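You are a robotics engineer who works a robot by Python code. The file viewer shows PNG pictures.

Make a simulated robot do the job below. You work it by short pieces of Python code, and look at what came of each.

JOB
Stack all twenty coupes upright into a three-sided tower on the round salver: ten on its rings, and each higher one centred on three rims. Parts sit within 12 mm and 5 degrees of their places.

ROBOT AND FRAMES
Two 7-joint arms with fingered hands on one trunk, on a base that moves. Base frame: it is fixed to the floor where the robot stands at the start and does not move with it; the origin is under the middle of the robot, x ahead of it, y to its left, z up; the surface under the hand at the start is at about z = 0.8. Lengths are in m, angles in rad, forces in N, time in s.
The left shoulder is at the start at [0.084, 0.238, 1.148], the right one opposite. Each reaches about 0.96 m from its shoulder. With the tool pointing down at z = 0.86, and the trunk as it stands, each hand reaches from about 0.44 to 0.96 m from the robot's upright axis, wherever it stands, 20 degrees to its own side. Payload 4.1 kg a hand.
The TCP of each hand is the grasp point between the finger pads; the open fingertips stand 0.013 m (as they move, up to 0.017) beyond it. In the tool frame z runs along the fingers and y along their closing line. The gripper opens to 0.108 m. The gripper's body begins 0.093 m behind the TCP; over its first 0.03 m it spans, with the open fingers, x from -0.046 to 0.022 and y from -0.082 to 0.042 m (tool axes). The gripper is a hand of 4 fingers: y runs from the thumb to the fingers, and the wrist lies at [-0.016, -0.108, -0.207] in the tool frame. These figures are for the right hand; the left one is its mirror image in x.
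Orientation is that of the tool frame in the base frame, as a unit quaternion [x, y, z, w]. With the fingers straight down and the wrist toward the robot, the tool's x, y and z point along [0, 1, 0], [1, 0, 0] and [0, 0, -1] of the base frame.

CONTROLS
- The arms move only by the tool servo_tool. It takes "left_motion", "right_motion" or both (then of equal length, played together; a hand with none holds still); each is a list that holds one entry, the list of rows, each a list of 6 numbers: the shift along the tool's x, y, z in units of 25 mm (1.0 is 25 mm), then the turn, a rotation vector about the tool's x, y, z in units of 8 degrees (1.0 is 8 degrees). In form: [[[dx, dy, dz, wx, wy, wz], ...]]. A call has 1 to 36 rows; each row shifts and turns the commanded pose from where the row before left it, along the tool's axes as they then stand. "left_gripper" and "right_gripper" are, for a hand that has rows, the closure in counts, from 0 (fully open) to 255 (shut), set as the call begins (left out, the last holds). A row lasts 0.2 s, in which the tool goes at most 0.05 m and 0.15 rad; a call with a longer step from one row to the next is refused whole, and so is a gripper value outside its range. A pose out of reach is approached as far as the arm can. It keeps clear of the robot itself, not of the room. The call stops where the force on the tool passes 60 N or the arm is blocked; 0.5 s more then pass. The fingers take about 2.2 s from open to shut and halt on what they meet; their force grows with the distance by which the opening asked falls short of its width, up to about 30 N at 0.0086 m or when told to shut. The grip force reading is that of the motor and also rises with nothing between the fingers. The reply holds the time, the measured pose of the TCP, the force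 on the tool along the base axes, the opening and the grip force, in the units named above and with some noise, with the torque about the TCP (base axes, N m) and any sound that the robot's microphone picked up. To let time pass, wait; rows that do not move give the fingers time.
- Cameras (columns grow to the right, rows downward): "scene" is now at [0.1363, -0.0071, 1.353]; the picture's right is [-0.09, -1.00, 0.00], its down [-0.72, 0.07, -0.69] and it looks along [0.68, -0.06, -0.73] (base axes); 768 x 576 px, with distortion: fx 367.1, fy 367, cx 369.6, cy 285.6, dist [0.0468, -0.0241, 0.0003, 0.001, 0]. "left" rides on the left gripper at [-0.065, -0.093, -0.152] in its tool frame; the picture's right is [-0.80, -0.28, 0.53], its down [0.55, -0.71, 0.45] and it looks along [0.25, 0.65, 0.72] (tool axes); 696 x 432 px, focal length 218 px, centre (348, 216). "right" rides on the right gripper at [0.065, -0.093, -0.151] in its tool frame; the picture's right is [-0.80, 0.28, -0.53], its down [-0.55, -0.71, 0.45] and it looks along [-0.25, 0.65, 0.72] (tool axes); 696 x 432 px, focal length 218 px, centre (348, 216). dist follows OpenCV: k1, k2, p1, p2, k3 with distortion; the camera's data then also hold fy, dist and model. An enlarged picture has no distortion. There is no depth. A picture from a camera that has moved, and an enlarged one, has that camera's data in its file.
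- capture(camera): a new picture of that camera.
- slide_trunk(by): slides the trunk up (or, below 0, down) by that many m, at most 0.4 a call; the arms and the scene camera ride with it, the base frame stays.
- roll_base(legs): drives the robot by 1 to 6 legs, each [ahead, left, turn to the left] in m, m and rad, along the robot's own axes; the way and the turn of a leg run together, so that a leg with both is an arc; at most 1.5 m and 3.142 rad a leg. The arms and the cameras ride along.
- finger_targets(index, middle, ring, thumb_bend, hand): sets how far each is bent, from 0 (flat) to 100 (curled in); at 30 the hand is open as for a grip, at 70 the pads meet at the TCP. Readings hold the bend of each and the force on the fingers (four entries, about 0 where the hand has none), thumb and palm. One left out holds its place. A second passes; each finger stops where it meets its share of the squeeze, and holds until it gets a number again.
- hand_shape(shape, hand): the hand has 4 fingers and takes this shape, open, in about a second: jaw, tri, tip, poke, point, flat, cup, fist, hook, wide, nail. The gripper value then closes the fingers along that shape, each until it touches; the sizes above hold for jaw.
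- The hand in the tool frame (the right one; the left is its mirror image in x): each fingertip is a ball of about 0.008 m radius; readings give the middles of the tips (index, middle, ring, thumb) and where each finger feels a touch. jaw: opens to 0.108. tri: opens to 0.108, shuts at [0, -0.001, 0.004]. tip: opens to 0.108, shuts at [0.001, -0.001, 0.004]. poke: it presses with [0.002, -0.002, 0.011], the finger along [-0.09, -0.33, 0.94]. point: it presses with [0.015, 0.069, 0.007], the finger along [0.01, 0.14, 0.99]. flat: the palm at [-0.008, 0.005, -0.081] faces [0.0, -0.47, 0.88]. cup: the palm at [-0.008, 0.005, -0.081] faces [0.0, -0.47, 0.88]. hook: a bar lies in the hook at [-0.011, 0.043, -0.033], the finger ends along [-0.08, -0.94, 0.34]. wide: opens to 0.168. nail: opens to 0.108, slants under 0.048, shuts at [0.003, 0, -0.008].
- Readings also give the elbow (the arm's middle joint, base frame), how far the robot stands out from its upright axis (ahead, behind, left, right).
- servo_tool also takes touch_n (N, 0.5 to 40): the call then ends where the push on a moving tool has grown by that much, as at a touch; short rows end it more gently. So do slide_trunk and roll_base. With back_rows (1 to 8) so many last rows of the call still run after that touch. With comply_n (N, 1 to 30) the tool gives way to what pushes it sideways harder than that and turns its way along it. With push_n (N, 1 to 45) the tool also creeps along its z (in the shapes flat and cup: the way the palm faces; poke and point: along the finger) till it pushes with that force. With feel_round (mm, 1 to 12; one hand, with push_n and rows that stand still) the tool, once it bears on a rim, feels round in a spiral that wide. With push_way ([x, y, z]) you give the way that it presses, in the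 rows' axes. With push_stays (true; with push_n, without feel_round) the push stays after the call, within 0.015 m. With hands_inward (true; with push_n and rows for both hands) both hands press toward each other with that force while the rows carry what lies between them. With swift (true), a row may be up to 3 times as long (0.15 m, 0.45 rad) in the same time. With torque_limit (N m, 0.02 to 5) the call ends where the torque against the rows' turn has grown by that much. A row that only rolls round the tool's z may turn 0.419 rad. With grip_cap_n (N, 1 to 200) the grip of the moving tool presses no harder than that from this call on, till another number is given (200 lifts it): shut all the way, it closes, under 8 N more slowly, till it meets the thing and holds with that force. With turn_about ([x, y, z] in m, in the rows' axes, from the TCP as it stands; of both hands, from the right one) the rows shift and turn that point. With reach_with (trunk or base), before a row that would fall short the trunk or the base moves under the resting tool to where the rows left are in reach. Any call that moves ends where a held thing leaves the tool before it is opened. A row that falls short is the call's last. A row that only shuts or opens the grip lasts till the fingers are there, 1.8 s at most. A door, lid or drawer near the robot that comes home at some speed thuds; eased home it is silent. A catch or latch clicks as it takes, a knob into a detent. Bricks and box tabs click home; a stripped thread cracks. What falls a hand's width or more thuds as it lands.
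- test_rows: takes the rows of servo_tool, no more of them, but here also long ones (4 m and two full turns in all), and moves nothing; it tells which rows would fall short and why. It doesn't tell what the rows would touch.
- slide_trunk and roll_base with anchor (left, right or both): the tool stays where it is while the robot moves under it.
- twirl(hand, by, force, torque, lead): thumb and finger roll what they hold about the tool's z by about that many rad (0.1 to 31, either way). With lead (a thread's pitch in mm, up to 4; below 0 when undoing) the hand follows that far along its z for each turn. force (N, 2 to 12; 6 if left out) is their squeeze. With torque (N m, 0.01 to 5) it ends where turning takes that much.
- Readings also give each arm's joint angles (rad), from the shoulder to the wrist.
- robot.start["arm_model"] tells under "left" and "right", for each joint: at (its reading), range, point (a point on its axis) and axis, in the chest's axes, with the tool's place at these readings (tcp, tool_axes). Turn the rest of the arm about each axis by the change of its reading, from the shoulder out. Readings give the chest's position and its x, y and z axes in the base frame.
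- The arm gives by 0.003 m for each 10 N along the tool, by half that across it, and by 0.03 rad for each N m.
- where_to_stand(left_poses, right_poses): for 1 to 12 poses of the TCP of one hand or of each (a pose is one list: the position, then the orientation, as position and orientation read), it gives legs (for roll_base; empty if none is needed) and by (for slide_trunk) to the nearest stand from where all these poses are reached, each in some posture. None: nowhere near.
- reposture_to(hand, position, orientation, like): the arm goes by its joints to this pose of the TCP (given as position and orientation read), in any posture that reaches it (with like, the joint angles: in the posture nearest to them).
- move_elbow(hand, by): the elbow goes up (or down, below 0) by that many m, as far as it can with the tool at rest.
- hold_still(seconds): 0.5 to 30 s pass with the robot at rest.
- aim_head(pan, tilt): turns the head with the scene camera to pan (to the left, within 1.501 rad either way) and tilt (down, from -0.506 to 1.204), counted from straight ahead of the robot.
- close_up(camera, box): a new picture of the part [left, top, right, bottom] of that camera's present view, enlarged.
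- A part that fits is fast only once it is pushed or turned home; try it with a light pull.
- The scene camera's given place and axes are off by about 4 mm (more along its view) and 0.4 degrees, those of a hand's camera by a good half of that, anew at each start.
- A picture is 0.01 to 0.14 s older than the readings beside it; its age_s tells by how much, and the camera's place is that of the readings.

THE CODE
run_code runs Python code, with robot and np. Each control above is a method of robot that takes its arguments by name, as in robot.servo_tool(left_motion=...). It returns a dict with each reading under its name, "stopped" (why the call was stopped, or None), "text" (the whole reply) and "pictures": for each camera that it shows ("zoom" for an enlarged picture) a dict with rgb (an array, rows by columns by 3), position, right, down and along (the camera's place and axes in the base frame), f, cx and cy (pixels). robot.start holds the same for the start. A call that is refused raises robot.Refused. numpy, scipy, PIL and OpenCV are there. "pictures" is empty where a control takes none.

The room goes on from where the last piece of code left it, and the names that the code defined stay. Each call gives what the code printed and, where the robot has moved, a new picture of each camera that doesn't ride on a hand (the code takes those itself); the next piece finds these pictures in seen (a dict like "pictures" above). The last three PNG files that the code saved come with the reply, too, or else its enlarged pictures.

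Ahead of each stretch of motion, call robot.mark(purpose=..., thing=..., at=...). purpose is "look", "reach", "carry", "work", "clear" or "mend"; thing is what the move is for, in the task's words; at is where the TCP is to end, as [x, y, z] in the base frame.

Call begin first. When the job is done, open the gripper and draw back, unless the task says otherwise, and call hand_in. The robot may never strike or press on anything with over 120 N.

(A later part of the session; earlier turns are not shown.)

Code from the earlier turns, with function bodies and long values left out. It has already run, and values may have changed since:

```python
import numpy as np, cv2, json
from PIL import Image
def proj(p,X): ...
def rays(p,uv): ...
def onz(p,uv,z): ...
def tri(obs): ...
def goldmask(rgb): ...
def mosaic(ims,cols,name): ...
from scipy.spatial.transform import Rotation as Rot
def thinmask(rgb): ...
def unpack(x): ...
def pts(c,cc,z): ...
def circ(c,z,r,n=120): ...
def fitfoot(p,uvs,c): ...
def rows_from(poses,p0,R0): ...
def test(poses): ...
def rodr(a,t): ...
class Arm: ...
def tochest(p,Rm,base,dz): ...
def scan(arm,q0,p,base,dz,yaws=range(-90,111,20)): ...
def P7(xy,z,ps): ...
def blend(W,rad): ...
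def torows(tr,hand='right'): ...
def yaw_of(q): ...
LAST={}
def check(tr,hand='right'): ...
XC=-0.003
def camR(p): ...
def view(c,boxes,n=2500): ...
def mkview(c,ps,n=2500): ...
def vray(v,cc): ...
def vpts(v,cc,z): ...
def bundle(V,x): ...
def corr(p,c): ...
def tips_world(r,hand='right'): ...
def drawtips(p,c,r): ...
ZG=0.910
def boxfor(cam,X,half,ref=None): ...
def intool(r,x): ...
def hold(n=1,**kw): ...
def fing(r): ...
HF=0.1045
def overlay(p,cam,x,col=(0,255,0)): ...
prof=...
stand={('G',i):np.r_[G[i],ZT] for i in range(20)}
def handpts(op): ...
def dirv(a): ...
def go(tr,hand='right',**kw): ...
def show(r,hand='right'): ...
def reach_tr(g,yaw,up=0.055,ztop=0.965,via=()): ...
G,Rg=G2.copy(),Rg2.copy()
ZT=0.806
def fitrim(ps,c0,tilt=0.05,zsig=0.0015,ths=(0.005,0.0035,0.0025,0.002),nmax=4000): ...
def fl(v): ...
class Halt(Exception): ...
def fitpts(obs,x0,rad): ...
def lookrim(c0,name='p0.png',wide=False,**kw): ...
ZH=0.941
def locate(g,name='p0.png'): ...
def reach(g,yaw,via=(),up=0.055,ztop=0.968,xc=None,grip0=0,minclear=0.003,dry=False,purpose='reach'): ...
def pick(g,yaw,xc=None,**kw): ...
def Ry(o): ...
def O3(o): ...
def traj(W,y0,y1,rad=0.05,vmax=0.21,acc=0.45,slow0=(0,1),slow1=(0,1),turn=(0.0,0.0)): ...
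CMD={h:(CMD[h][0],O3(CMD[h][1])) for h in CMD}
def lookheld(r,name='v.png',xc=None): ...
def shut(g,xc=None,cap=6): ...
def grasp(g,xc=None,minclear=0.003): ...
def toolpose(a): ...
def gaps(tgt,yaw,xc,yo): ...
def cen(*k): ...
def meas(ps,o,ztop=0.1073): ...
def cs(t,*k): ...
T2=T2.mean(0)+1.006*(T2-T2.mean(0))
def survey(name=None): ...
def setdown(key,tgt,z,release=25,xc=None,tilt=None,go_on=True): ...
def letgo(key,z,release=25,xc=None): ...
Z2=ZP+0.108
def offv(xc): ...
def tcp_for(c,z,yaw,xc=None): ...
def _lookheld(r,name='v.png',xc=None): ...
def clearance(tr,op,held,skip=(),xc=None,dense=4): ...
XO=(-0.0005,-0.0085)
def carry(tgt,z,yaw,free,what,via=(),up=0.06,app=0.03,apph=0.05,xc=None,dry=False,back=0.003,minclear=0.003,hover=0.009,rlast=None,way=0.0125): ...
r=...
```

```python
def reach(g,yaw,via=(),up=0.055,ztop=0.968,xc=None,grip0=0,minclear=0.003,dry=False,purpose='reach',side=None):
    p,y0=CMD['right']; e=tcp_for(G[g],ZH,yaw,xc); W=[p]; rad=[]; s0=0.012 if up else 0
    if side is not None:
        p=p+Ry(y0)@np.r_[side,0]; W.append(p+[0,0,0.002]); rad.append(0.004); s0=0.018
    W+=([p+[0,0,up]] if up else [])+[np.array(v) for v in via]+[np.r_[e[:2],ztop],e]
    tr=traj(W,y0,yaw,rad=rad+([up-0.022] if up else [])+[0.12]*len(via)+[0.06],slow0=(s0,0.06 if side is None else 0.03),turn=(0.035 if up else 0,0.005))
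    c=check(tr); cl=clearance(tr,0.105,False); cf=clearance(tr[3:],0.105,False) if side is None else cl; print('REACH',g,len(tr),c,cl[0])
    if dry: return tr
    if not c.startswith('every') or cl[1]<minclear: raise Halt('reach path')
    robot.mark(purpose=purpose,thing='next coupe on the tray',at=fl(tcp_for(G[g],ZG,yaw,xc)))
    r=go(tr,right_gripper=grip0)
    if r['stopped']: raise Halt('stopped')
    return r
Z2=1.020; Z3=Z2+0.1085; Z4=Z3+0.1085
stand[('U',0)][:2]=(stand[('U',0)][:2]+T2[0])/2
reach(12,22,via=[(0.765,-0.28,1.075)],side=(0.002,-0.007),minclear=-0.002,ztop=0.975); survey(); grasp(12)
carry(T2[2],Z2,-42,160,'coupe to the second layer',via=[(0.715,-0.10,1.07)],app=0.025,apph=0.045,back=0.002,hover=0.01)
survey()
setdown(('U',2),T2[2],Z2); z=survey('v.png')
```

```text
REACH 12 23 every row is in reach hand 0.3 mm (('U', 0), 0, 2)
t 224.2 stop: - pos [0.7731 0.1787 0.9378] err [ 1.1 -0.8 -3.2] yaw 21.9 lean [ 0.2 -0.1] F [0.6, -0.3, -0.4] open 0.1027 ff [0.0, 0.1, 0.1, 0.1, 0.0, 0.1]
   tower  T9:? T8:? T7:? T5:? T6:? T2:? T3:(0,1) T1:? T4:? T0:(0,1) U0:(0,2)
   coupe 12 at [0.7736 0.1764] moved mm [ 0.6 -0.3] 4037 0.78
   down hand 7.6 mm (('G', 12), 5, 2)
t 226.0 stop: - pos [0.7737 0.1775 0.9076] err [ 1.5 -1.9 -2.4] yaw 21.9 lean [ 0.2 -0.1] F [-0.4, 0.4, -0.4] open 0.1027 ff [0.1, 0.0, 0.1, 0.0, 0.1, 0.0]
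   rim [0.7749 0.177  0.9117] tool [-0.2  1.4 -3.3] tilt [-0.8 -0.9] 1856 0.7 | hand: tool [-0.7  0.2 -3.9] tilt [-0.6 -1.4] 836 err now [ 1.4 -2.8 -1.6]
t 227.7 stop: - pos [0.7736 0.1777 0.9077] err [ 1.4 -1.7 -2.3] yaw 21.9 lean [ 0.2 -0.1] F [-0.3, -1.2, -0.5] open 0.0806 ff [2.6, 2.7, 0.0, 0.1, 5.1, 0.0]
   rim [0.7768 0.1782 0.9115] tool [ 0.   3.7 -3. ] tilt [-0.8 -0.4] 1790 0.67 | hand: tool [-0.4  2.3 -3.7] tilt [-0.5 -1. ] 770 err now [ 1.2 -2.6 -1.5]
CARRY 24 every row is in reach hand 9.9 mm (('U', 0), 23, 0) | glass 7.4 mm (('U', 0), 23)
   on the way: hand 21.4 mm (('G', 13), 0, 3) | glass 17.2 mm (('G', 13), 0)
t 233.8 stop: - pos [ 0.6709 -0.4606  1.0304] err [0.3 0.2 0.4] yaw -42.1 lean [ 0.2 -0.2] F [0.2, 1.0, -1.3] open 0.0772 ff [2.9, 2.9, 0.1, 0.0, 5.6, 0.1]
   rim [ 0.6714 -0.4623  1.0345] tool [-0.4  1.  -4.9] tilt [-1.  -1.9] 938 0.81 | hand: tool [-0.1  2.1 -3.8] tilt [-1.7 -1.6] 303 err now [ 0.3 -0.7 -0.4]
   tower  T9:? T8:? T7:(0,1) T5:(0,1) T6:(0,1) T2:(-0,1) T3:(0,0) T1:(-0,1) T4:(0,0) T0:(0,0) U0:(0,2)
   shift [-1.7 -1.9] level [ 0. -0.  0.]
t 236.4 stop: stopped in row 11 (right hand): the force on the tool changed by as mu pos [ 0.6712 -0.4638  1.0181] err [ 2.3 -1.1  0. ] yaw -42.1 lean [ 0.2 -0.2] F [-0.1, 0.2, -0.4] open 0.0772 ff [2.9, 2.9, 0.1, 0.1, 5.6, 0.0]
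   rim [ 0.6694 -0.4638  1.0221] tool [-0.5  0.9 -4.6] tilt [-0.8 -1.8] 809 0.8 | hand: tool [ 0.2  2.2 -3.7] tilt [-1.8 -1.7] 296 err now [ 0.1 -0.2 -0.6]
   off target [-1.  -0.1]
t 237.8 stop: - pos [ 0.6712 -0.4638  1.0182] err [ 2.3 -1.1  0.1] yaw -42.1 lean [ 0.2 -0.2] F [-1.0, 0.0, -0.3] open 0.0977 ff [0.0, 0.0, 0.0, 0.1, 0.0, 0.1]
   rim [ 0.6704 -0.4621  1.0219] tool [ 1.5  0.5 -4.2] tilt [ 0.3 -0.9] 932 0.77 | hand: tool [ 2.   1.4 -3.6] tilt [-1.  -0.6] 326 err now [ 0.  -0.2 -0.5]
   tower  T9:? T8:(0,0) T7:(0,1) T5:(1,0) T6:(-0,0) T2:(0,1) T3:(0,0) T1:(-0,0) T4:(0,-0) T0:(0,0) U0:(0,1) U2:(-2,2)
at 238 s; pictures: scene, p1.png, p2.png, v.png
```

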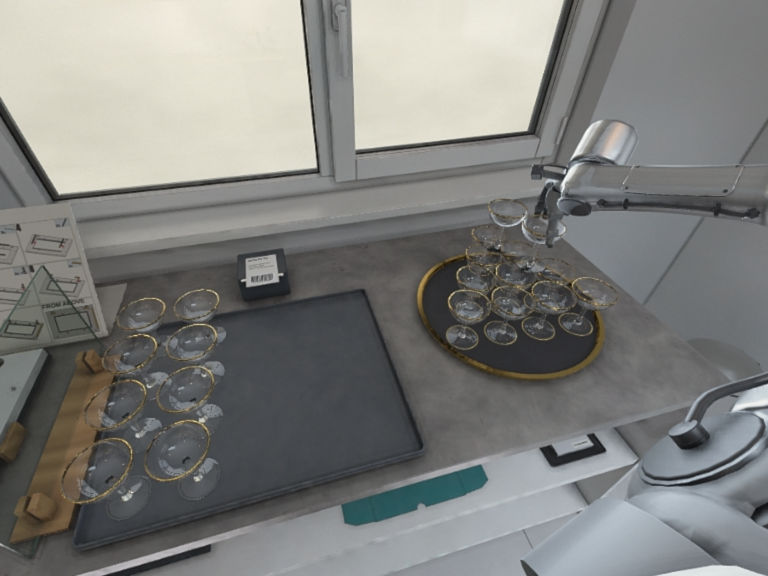

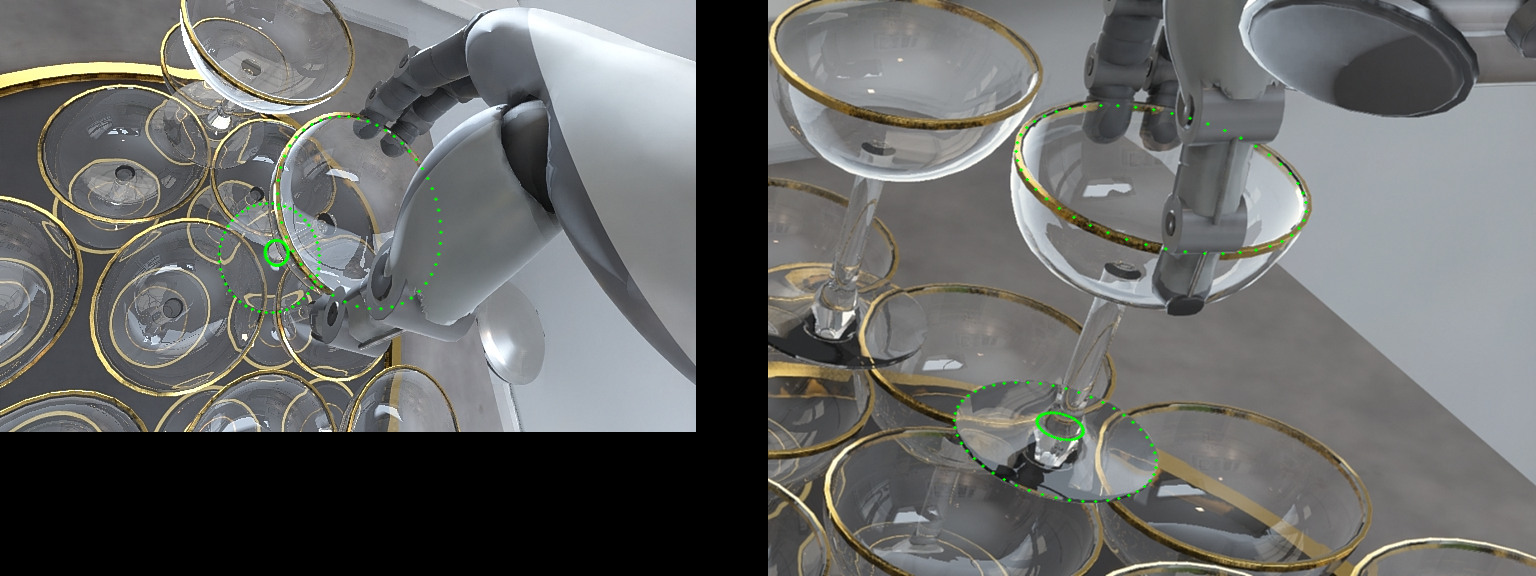

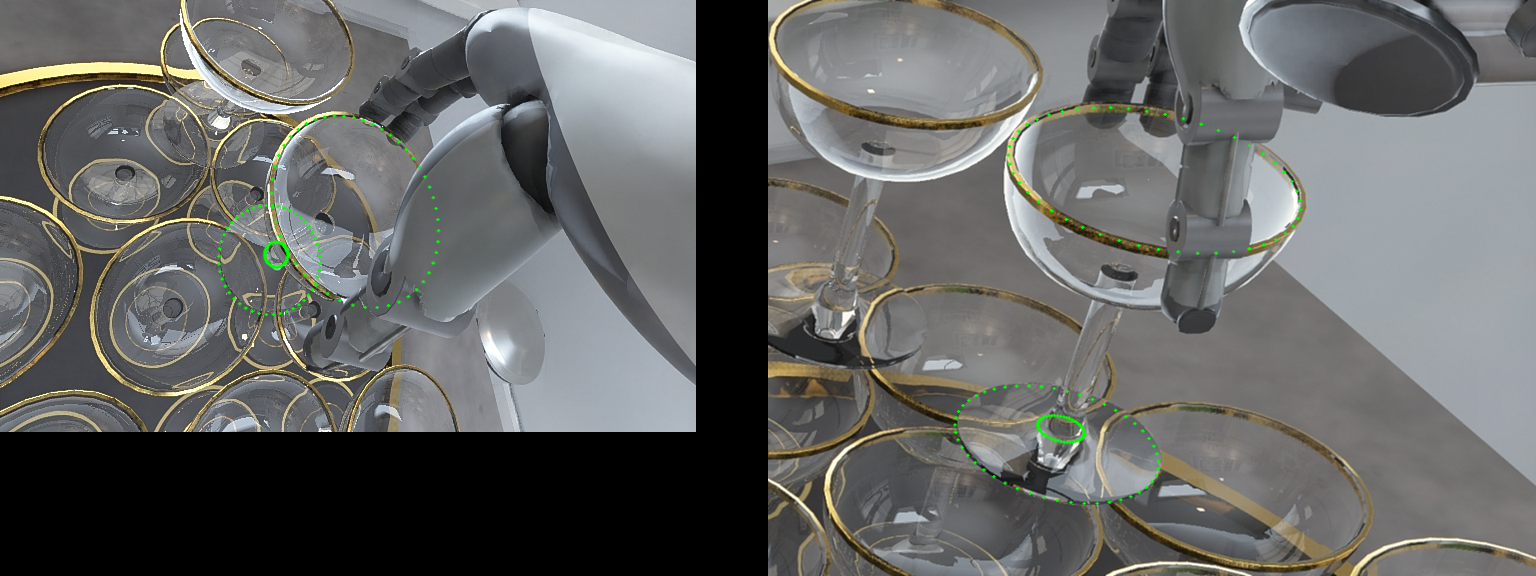

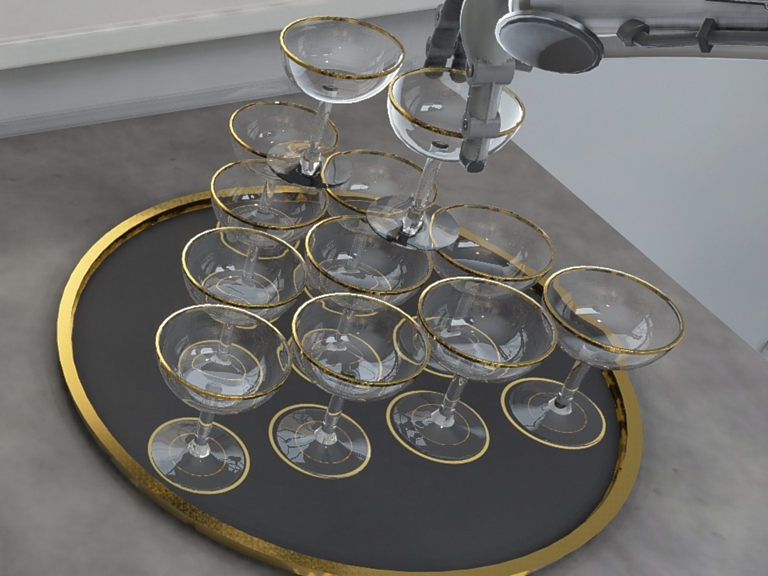

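```python
def setdown(key,tgt,z,release=25,xc=None,tilt=None,go_on=True):
    p,o=CMD['right']; x=LAST['x']; nn=x[3:] if tilt is None else np.array(tilt)
    lev=np.degrees(np.hypot(*nn))>2.0
    do=np.r_[0,np.degrees(nn[1]),-np.degrees(nn[0])]*(0.9 if lev else 0.0)
    d=tgt-(x[:2]-(0 if lev else 0.5)*nn*HF); print('   shift',np.round(d*1000,1),'level',np.round(do,1))
    if np.linalg.norm(d)>0.009: raise Halt('large shift')
    zz=[p[2]-0.0015,p[2]-0.003,p[2]-0.0045]+list(np.arange(p[2]-0.0058,z-0.007,-0.0012))
    tr=[(np.r_[p[:2]+d*min(1,(i+1)/3),q],o+do*min(1,(i+1)/3)) for i,q in enumerate(zz)]
    r=go(tr,touch_n=1.2); zt_=r['right_position'][2]
    if not r['stopped'] or abs(zt_-z)>0.004: raise Halt('touch height %.4f'%zt_)
    x,n=lookheld(r,'p1.png',xc); print('   off target',np.round((x[:2]-tgt)*1000,1))
    if np.linalg.norm(x[:2]-tgt)>0.004 or np.degrees(np.hypot(*x[3:]))>2.8 or abs(x[2]-z-0.0022)>0.003: raise Halt('set pose')
    if go_on: return letgo(key,z,release,xc)
def checked_survey(name=None):
    ks=[k for k in stand if k[0]!='G']; X=np.vstack([circ(stand[k],stand[k][2]+0.107,0.05,12) for k in ks]+[circ(Rg[5],0.808,0.2,12)])
    z=robot.close_up(camera='scene',box=boxfor('scene',X,3))['pictures']['zoom']; s=''; bad=[]
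    for k in ks:
        c,n,sd=meas([(z,'scene')],stand[k],0.1058)
        s+=' %s%d:'%k+('(%.0f,%.0f)'%tuple((c-stand[k][:2])*1000) if n>200 else '?')
        if n>400 and np.linalg.norm(c-stand[k][:2])>0.004: bad.append(k)
    print('   tower',s)
    if name: Image.fromarray(z['rgb']).save(name)
    if bad: raise Halt('tower moved %s'%bad)
    return z
survey=checked_survey
reach(18,22,via=[(0.72,-0.27,1.075)],ztop=0.98); grasp(18)
carry(T2[1],Z2,13,101,'coupe to the second layer',via=[(0.78,-0.08,1.07)],app=0.025,apph=0.045,back=0.003,hover=0.01)
survey('v.png')
setdown(('U',1),T2[1],Z2); z=survey('v.png')
```

```text
REACH 18 24 every row is in reach hand 6.5 mm (('U', 2), 1, 0)
t 243.8 stop: - pos [0.9    0.257  0.9411] err [ 1.5 -2.5  0.1] yaw 22.0 lean [-0.1 -0.2] F [0.2, -0.2, -0.7] open 0.1049 ff [0.0, 0.0, 0.1, 0.1, 0.0, 0.0]
   coupe 18 at [0.9002 0.2563] moved mm [ 0.5 -0.5] 2736 0.84
   down hand 7.6 mm (('G', 18), 5, 2)
t 245.7 stop: - pos [0.8996 0.2575 0.9103] err [ 0.8 -1.8  0.3] yaw 22.0 lean [-0.3 -0.2] F [-0.1, 0.3, -0.5] open 0.1049 ff [0.1, 0.0, 0.1, 0.0, 0.0, 0.0]
   rim [0.8986 0.257  0.9147] tool [ 0.3 -1.8 -5.1] tilt [ 0.  -0.3] 1567 0.58 | hand: tool [-0.2 -1.6 -3.7] tilt [ 0.1 -0.9] 685 err now [ 1.6 -1.9 -0.4]
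t 247.8 stop: - pos [0.8997 0.2574 0.9103] err [ 0.9 -1.9  0.3] yaw 22.0 lean [-0.1 -0.2] F [-0.1, -0.5, -1.0] open 0.0868 ff [0.7, 3.6, 0.0, 0.0, 4.2, 0.0]
t 248.3 stop: - pos [0.8997 0.2573 0.91  ] err [ 0.9 -2.   0. ] yaw 22.0 lean [-0.3 -0.2] F [-0.8, 0.4, 0.3] open 0.0846 ff [0.0, 3.8, 0.0, 0.1, 3.8, 0.1]
   rim [0.9033 0.2598 0.9147] tool [ 1.4  3.6 -5.4] tilt [-0.1  0.3] 1467 0.6 | hand: tool [ 0.9  3.7 -3.6] tilt [ 0.1 -0.8] 615 err now [ 1.7 -2.1 -0.7]
   tips [[0.009, 0.0559, 0.0048], [-0.0099, 0.0513, 0.0038], [-0.0266, -0.0044, -0.0706], [-0.0055, -0.044, 0.0031]] bend [34.0, 38.0, 100.0, 42.0] touch [None, [-0.0079, 0.0464, 0.0025], None, [-0.0034, -0.0387, -0.0013]] meanF [0.09, -0.25, -0.04]
Traceback (most recent call last):
  File "code50", line 27, in <module>
    reach(18,22,via=[(0.72,-0.27,1.075)],ztop=0.98); grasp(18)
                                                     ~~~~~^^^^
  File "code31", line 26, in grasp
    return shut(g,xc)
  File "code30", line 12, in shut
    if f[4]<3 or min(f[0],f[1])<0.8 or not 0.075<r['right_opening']<0.089 or np.degrees(np.hypot(*x[3:]))>3: fing(r); raise Halt('grip')
                                                                                                                      ^^^^^^^^^^^^^^^^^^
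Halt: grip
at 248 s; pictures: scene, p0.png
```

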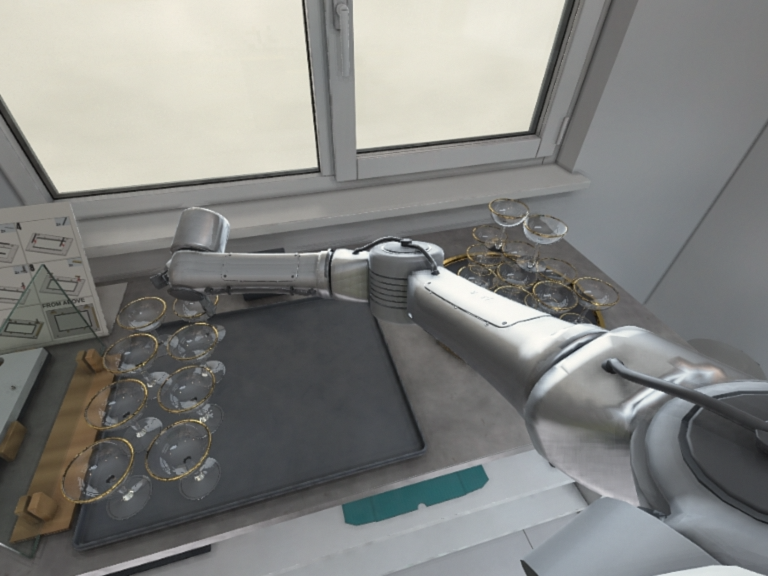

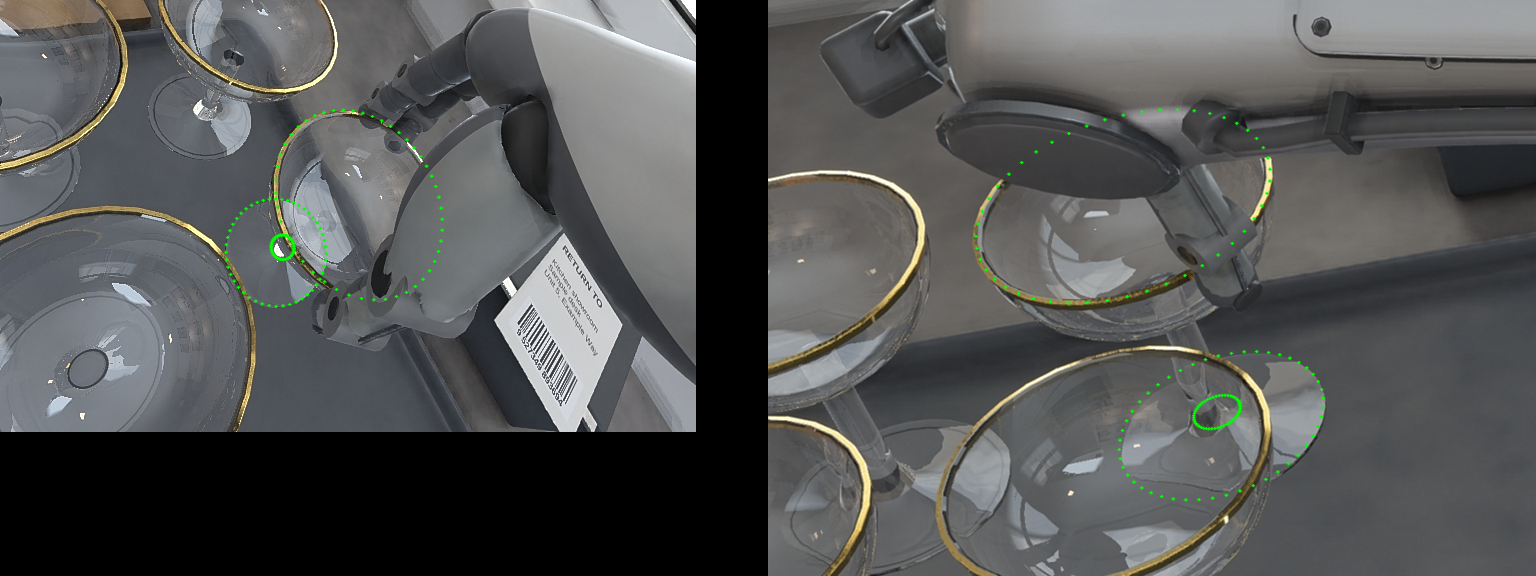

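```python
robot.mark(purpose='mend',thing='index finger onto the bowl',at=fl(CMD['right'][0]))
r=hold(3,right_gripper=255,grip_cap_n=10); fing(r); print(r['right_gripper_force'])
x,n=lookheld(r,'p0.png',(0.001,0.003))
a=robot.close_up(camera='right',box=[325,170,425,240])['pictures']['zoom']; Image.fromarray(a['rgb']).save('a.png')
```

```text
t 249.4 stop: - pos [0.8997 0.2574 0.9101] err [ 0.9 -1.9  0.1] yaw 22.0 lean [-0.1 -0.2] F [-0.4, -0.1, -0.3] open 0.0831 ff [1.5, 5.8, 0.0, 0.0, 7.8, 0.1]
   tips [[0.0091, 0.0542, 0.0063], [-0.0097, 0.0498, 0.0042], [-0.0266, -0.0044, -0.0706], [-0.0046, -0.0423, 0.0032]] bend [35.0, 38.0, 100.0, 44.0] touch [[0.0077, 0.0473, -0.0026], [-0.0081, 0.0463, 0.0026], None, [-0.0029, -0.0376, -0.0024]] meanF [0.09, -0.27, 0.01]
10.3
   rim [0.9032 0.2604 0.9151] tool [ 1.8  3.8 -5.8] tilt [0.5 0.5] 1342 0.56 | hand: tool [ 1.2  4.4 -3.6] tilt [ 0.3 -0.5] 569 err now [ 1.6 -1.9 -0.7]
at 249 s; pictures: scene, p0.png, a.png
```

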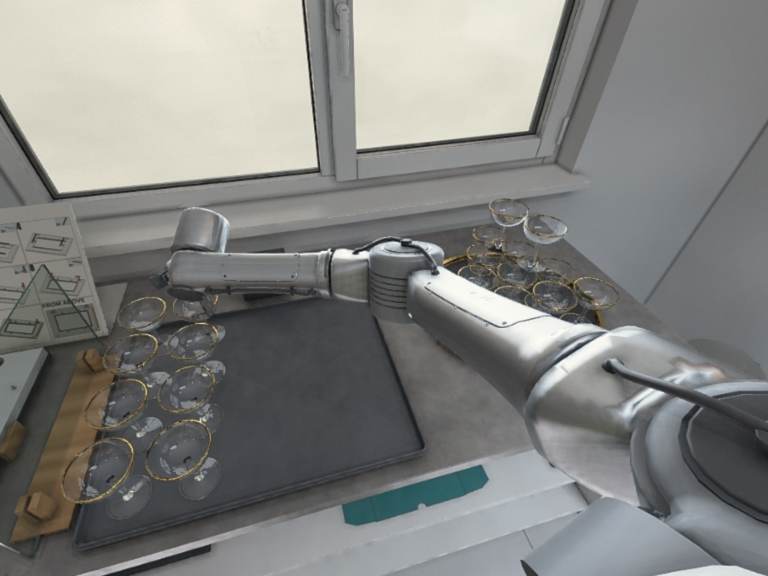

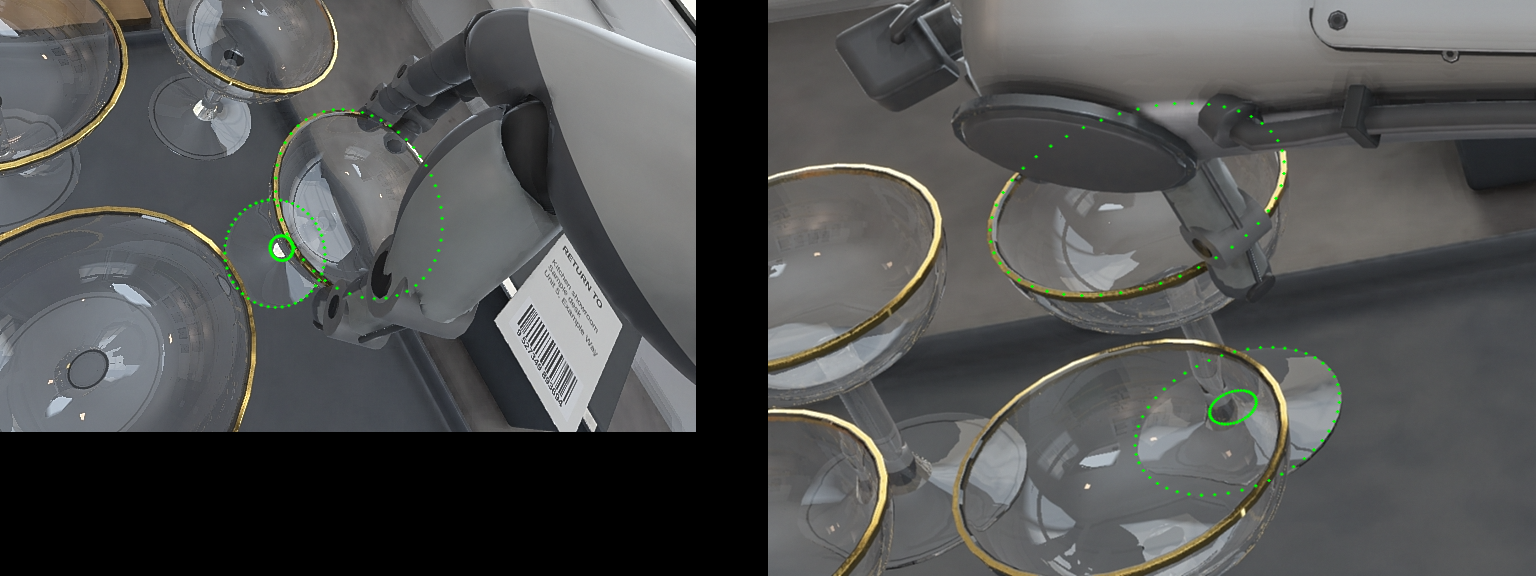

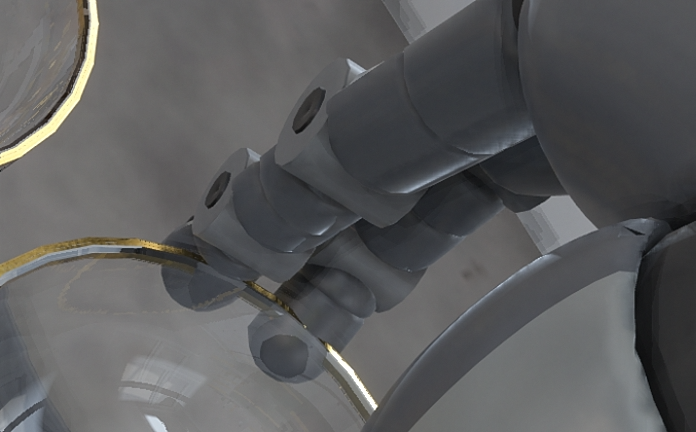

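```python
XO=(0.0012,0.0042)
carry(T2[1],Z2,13,101,'coupe to the second layer',via=[(0.78,-0.08,1.07)],app=0.025,apph=0.045,back=0.003,hover=0.01,xc=XO)
fing(LAST['r']); survey('v.png')
setdown(('U',1),T2[1],Z2,release=0,xc=XO); z=survey('v.png')
```

```text
CARRY 24 every row is in reach hand 19.7 mm (('U', 2), 23, 2) | glass 6.2 mm (('U', 2), 23)
   on the way: hand 21.2 mm (('G', 19), 0, 3) | glass 11.4 mm (('G', 19), 0)
Traceback (most recent call last):
  File "code52", line 3, in <module>
    carry(T2[1],Z2,13,101,'coupe to the second layer',via=[(0.78,-0.08,1.07)],app=0.025,apph=0.045,back=0.003,hover=0.01,xc=XO)
    ~~~~~^^^^^^^^^^^^^^^^^^^^^^^^^^^^^^^^^^^^^^^^^^^^^^^^^^^^^^^^^^^^^^^^^^^^^^^^^^^^^^^^^^^^^^^^^^^^^^^^^^^^^^^^^^^^^^^^^^^^^^
  File "code47", line 11, in carry
    if not c.startswith('every') or min(cl[1:])<minclear or min(cf[1:])<way: raise Halt('carry path')
                                                                             ^^^^^^^^^^^^^^^^^^^^^^^^
Halt: carry path
at 249 s; pictures: scene
```

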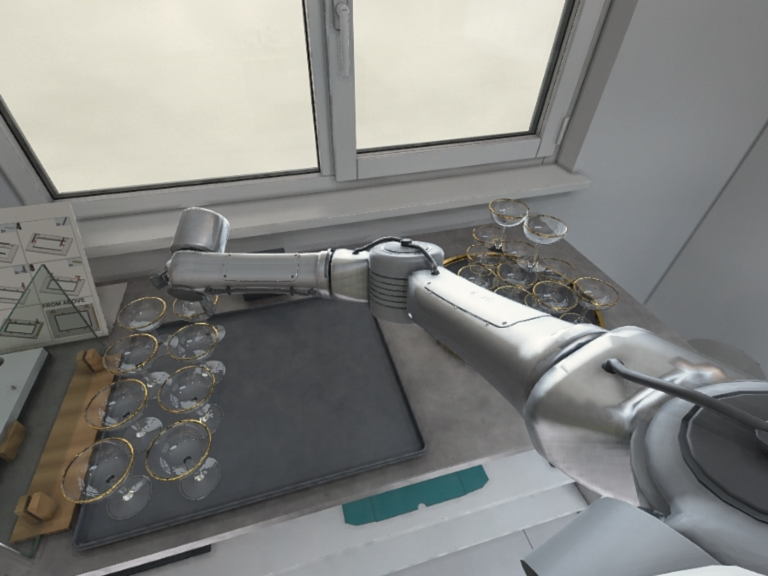

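```python
carry(T2[1],Z2,13,101,'coupe to the second layer',via=[(0.78,-0.08,1.07)],app=0.025,apph=0.045,back=0.003,hover=0.01,xc=XO,way=0.01)
fing(LAST['r']); survey('v.png')
setdown(('U',1),T2[1],Z2,release=0,xc=XO); z=survey('v.png')
```

```text
CARRY 24 every row is in reach hand 19.7 mm (('U', 2), 23, 2) | glass 6.2 mm (('U', 2), 23)
   on the way: hand 21.2 mm (('G', 19), 0, 3) | glass 11.4 mm (('G', 19), 0)
t 255.5 stop: - pos [ 0.6959 -0.3744  1.0298] err [-0.4  0.1 -0.2] yaw 13.1 lean [ 0.1 -0.2] F [-0.2, -0.2, -0.3] open 0.0817 ff [1.2, 6.6, 0.1, 0.0, 7.9, 0.0]
   rim [ 0.7006 -0.3734  1.0326] tool [ 2.2  5.5 -2.2] tilt [1.3 1.6] 1078 0.83 | hand: tool [ 2.   4.3 -3.5] tilt [0.5 0.2] 384 err now [-0.6 -2.3  0.4]
   tips [[0.0102, 0.0543, 0.0063], [-0.0085, 0.0497, 0.0047], [-0.0266, -0.0044, -0.0706], [-0.0046, -0.0423, 0.0032]] bend [35.0, 38.0, 100.0, 44.0] touch [[0.009, 0.0467, -0.0018], [-0.0066, 0.045, 0.0031], None, [-0.0034, -0.0387, -0.0009]] meanF None
   tower  T9:(2,-1) T8:(0,-1) T7:(1,-0) T5:(1,-0) T6:(0,-1) T2:(0,0) T3:(0,-1) T1:(0,-0) T4:(1,-1) T0:(1,-0) U0:(1,-0) U2:(-1,1)
   shift [ 0.1 -1.9] level [ 0.   2.2 -0.8]
t 258.2 stop: stopped in row 11 (right hand): the force on the tool changed by as mu pos [ 0.697  -0.3754  1.0189] err [0.5 0.9 0. ] yaw 13.1 lean [0.8 2. ] F [-0.1, 0.3, 0.0] open 0.0812 ff [1.2, 6.8, 0.0, 0.0, 7.8, 0.0]
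   rim [ 0.7012 -0.3736  1.0216] tool [ 2.1  4.9 -2.8] tilt [ 0.5 -0.1] 933 0.73 | hand: tool [ 2.1  4.5 -3.7] tilt [-0.3 -0.5] 302 err now [ 0.5 -0.3 -0.3]
   off target [0.4 1.7]
t 259.9 stop: - pos [ 0.6971 -0.3754  1.019 ] err [0.6 0.9 0.1] yaw 13.1 lean [1. 2.] F [-0.6, 0.2, -0.1] open 0.1049 ff [0.0, 0.1, 0.1, 0.1, 0.0, 0.0]
   rim [ 0.7001 -0.374   1.0216] tool [ 2.   3.7 -2.8] tilt [ 0.6 -0.1] 1086 0.74 | hand: tool [ 1.9  3.1 -3.7] tilt [ 0.2 -0.8] 376 err now [ 0.5 -0.3 -0.3]
   tower  T9:? T8:(3,-2) T7:(1,-0) T5:(1,-1) T6:(0,-1) T2:(0,0) T3:(1,-0) T1:(0,0) T4:(1,-0) T0:(1,-0) U0:(1,-0) U2:(-1,1) U1:(-1,2)
at 260 s; pictures: scene, p1.png, p2.png, v.png
```

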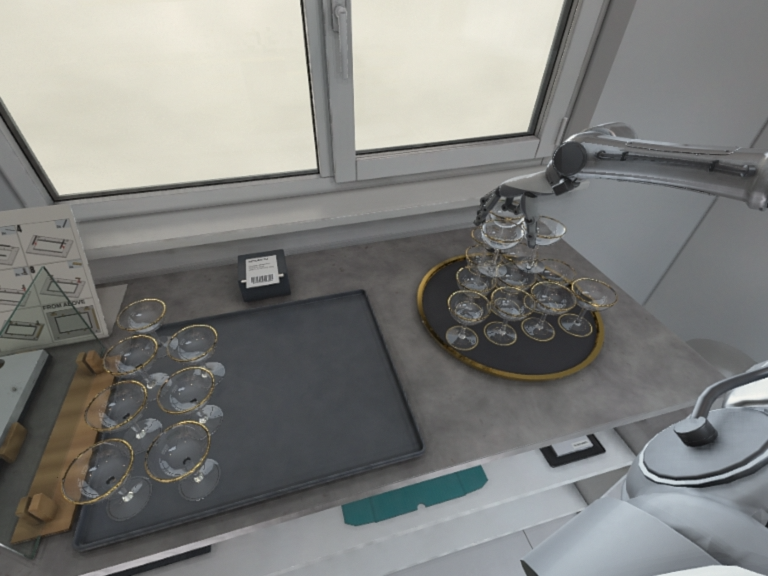

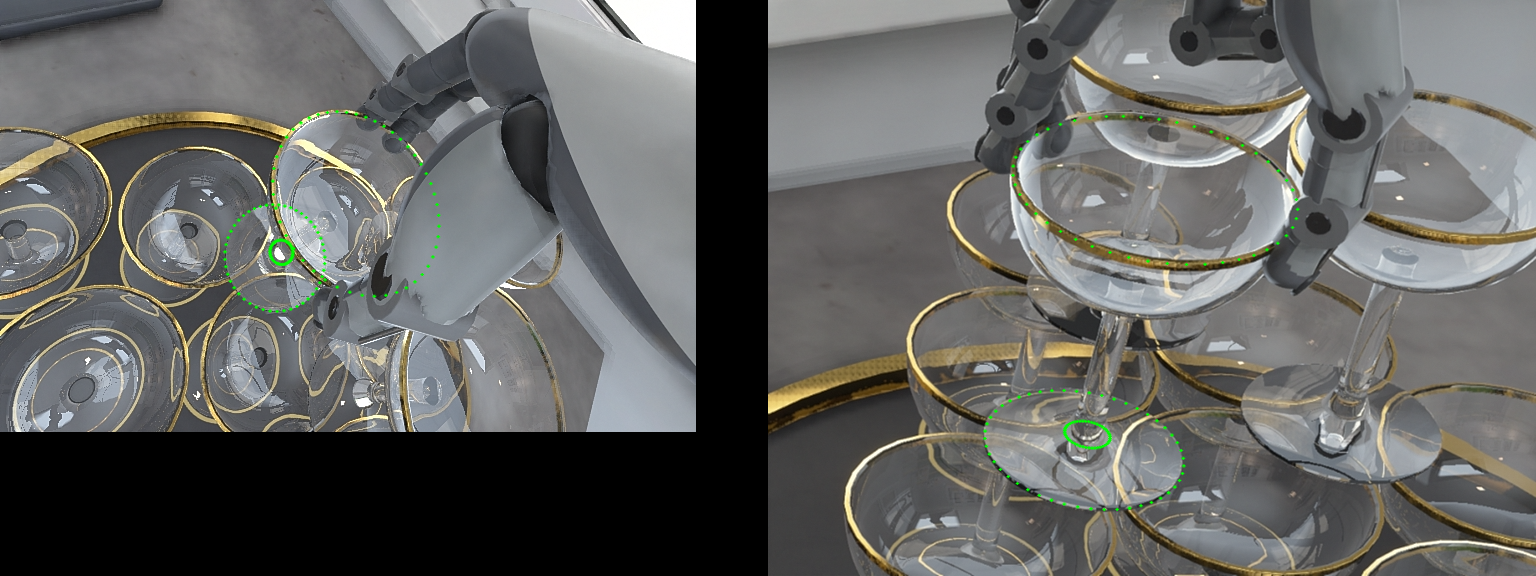

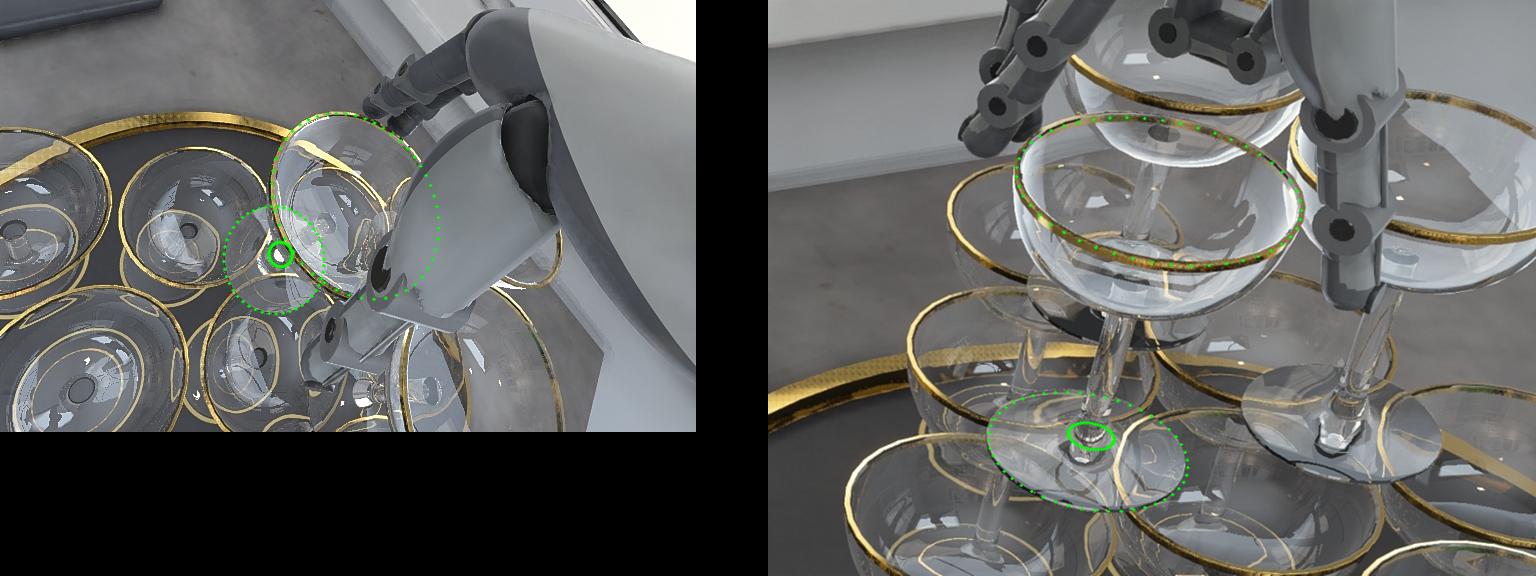

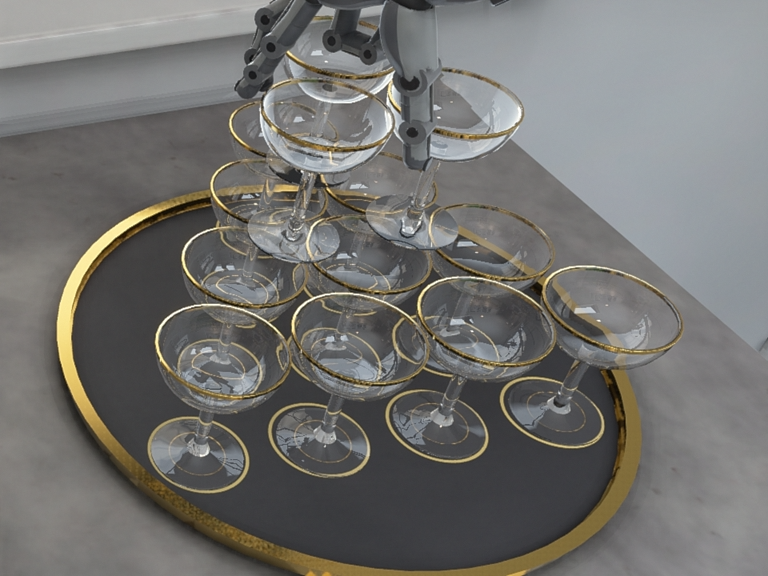

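```python
XC=-0.004
def shut(g,xc=None,cap=6):
    r=hold(2,right_gripper=255,grip_cap_n=cap); f=r['right_finger forces']
    if f[4]<3 or min(f[0],f[1])<1.0:
        r=hold(3,right_gripper=255,grip_cap_n=10); f=r['right_finger forces']
    stand.pop(('G',g),None)
    x,n=lookheld(r,'p0.png',xc); LAST['xo']=offv(xc)+LAST['off']
    if f[4]<3 or min(f[0],f[1])<0.8 or not 0.072<r['right_opening']<0.089 or np.degrees(np.hypot(*x[3:]))>3 or np.abs(LAST['off']).max()>0.007: fing(r); raise Halt('grip')
    return r
def held():
    xo=offv(None)+0.8*(LAST['xo']-offv(None)); return xo,(25 if abs(xo[1])<0.002 else 0)
def sidefor():
    o=LAST['off']+offv(LAST.get('xused')); return (0.0,float(o[1])) if abs(o[1])>0.003 else None
reach(13,22,via=[(0.72,-0.22,1.075)],ztop=0.98,side=(0.002,0.003),minclear=0.002); grasp(13)
XO,rel=held(); print(XO,rel)
carry(T2[4],Z2,68,161,'coupe to the second layer',via=[(0.66,-0.06,1.07)],app=0.025,apph=0.045,back=0.003,hover=0.01,xc=XO,way=0.01)
survey('v.png')
setdown(('U',4),T2[4],Z2,release=rel,xc=XO); z=survey('v.png')
```

```text
REACH 13 24 every row is in reach hand 4.3 mm (('U', 1), 0, 0)
t 265.2 stop: - pos [0.7945 0.2868 0.94  ] err [-0.3  2.9 -1. ] yaw 22.0 lean [-0.1 -0.1] F [0.5, -0.6, -0.2] open 0.1049 ff [0.1, 0.1, 0.0, 0.0, 0.0, 0.0]
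   coupe 13 at [0.7974 0.2793] moved mm [ 1.  -0.9] 2384 1.0
Traceback (most recent call last):
  File "code54", line 15, in <module>
    reach(13,22,via=[(0.72,-0.22,1.075)],ztop=0.98,side=(0.002,0.003),minclear=0.002); grasp(13)
                                                                                       ~~~~~^^^^
  File "code31", line 16, in grasp
    if n<500 or s>0.95 or np.linalg.norm(x[:2]-G[g])>0.003: raise Halt('coupe not where expected')
                                                            ^^^^^^^^^^^^^^^^^^^^^^^^^^^^^^^^^^^^^^
Halt: coupe not where expected
at 265 s; pictures: scene, p0.png
```

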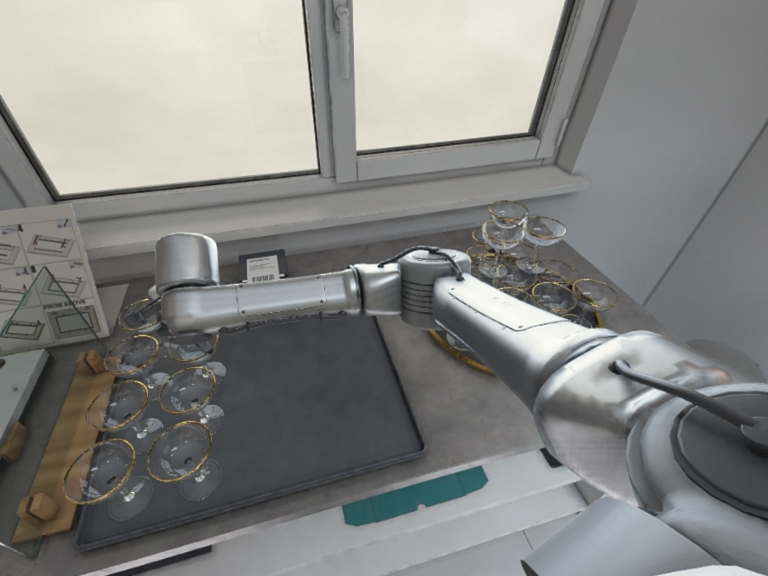

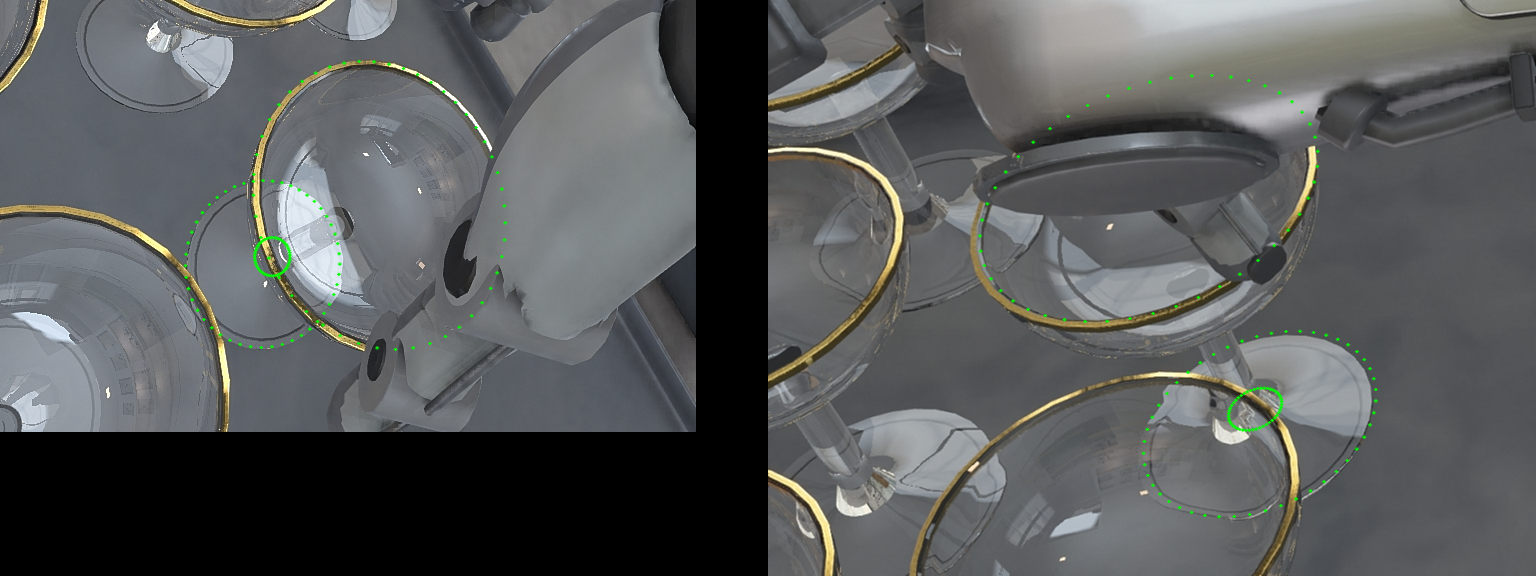

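```python
def grasp(g,xc=None,minclear=0.003):
    x,n,s=locate(g)
    if n<500 or s>1.15 or np.linalg.norm(x[:2]-G[g])>0.003: raise Halt('coupe not where expected')
    p,yaw=CMD['right']; G[g]=(G[g]+x[:2])/2; stand[('G',g)]=np.r_[G[g],ZT]
    e=tcp_for(G[g],ZG,yaw,xc)
    n=int(np.ceil((p[2]-e[2])/0.0049)); tr=[(np.r_[p[:2]+(e-p)[:2]*min(1,(i+1)/2),p[2]+(e[2]-p[2])*(i+1)/n],yaw) for i in range(n)]
    cl=clearance(tr,0.105,False); print('   down',cl[0])
    if cl[1]<minclear: raise Halt('tight')
    r=go(tr,touch_n=2.5)
    if r['stopped']: raise Halt('touch on the way down')
    x,n=lookheld(r,'p0.png',xc)
    if n<300 or np.abs(LAST['off']).max()>0.0048: raise Halt('off centre %s'%LAST['off'])
    return shut(g,xc)
grasp(13)
XO,rel=held(); print(XO,rel)
carry(T2[4],Z2,68,161,'coupe to the second layer',via=[(0.66,-0.06,1.07)],app=0.025,apph=0.045,back=0.003,hover=0.01,xc=XO,way=0.01)
survey('v.png')
setdown(('U',4),T2[4],Z2,release=rel,xc=XO); z=survey('v.png')
```

```text
coupe 13 at [0.7974 0.2793] moved mm [ 1.1 -1. ] 2408 0.99
   down hand 7.6 mm (('G', 13), 5, 2)
t 267.7 stop: - pos [0.7956 0.2839 0.9093] err [ 0.3  0.4 -0.7] yaw 22.0 lean [ 0.1 -0.1] F [1.4, -0.4, 0.2] open 0.1049 ff [0.0, 0.1, 0.1, 0.0, 0.0, 0.0]
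   rim [0.7943 0.2799 0.9145] tool [-2.  -1.7 -4.9] tilt [ 1.2 -2.2] 1384 0.69 | hand: tool [-3.1 -1.2 -3.7] tilt [-0.1 -0.8] 631 err now [-0.2 -1.1 -0.4]
t 269.2 stop: - pos [0.7951 0.2838 0.9091] err [-0.2  0.3 -0.9] yaw 22.0 lean [-0.1 -0.1] F [0.0, -0.4, 0.4] open 0.0894 ff [0.1, 2.1, 0.0, 0.0, 2.3, 0.0]
t 270.3 stop: - pos [0.7952 0.2838 0.9092] err [-0.1  0.3 -0.8] yaw 22.0 lean [0. 0.] F [-0.1, 0.7, 0.4] open 0.0873 ff [3.5, 5.8, 0.0, 0.0, 8.6, 0.0]
   rim [0.7994 0.2823 0.9124] tool [-0.7  1.8 -3. ] tilt [-0.4 -0.6] 1351 0.68 | hand: tool [-1.2  1.  -3.6] tilt [-0.1 -0.7] 553 err now [ 2.1 -1.1 -0.7]
[-0.0014  0.0014] 25
CARRY 26 every row is in reach hand 19.4 mm (('U', 1), 25, 1) | glass 7.0 mm (('U', 2), 25)
   on the way: hand 20.7 mm (('G', 14), 0, 3) | glass 14.6 mm (('G', 14), 0)
t 276.7 stop: - pos [ 0.6034 -0.3923  1.0305] err [-0.2  0.7  0.5] yaw 67.6 lean [-0.1  0. ] F [0.2, -0.2, -0.6] open 0.0808 ff [1.0, 7.4, 0.0, 0.0, 8.4, 0.0]
   rim [ 0.6067 -0.3905  1.0339] tool [-0.9  3.3 -2.6] tilt [-0.7  0.4] 870 0.81 | hand: tool [-0.6  2.2 -3.6] tilt [ 1.5 -0.4] 369 err now [ 1.1 -0.1  1.3]
   tower  T9:(2,-1) T8:? T7:(1,-0) T5:? T6:(1,-1) T2:(0,0) T3:(0,-0) T1:(0,0) T4:(1,-0) T0:(1,-0) U0:(1,1) U2:(-1,1) U1:(-1,1)
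   shift [ 0.5 -1.6] level [0. 0. 0.]
t 279.5 stop: stopped in row 11 (right hand): the force on the tool changed by as mu pos [ 0.604  -0.3957  1.0166] err [-0.1 -1.1  0. ] yaw 67.6 lean [-0.1  0.1] F [-0.1, -1.2, 0.0] open 0.08 ff [0.7, 7.1, 0.0, 0.0, 8.2, 0.0]
   rim [ 0.6061 -0.3925  1.0216] tool [-0.6  2.9 -3.6] tilt [0.3 0.4] 753 0.85 | hand: tool [-0.4  2.5 -3.5] tilt [ 1.7 -0.8] 368 err now [ 0.3 -0.3  1.4]
   off target [-2.2  0.7]
t 281.0 stop: - pos [ 0.604  -0.3957  1.0164] err [-0.1 -1.1 -0.2] yaw 67.6 lean [-0.1  0. ] F [0.0, 0.9, 0.3] open 0.0986 ff [0.0, 0.0, 0.0, 0.0, 0.0, 0.0]
   rim [ 0.606  -0.3948  1.021 ] tool [-1.5  0.6 -3.1] tilt [ 0.3 -0.4] 862 0.83 | hand: tool [-0.9  0.2 -3.7] tilt [ 1.3 -0.3] 423 err now [ 0.2 -0.2  1.3]
   tower  T9:(2,-1) T8:? T7:(1,-0) T5:? T6:(0,-1) T2:(-0,-0) T3:(0,-0) T1:(0,0) T4:(1,-0) T0:(1,-0) U0:(1,1) U2:(-1,1) U1:(-1,1) U4:(-0,3)
at 281 s; pictures: scene, p1.png, p2.png, v.png
```

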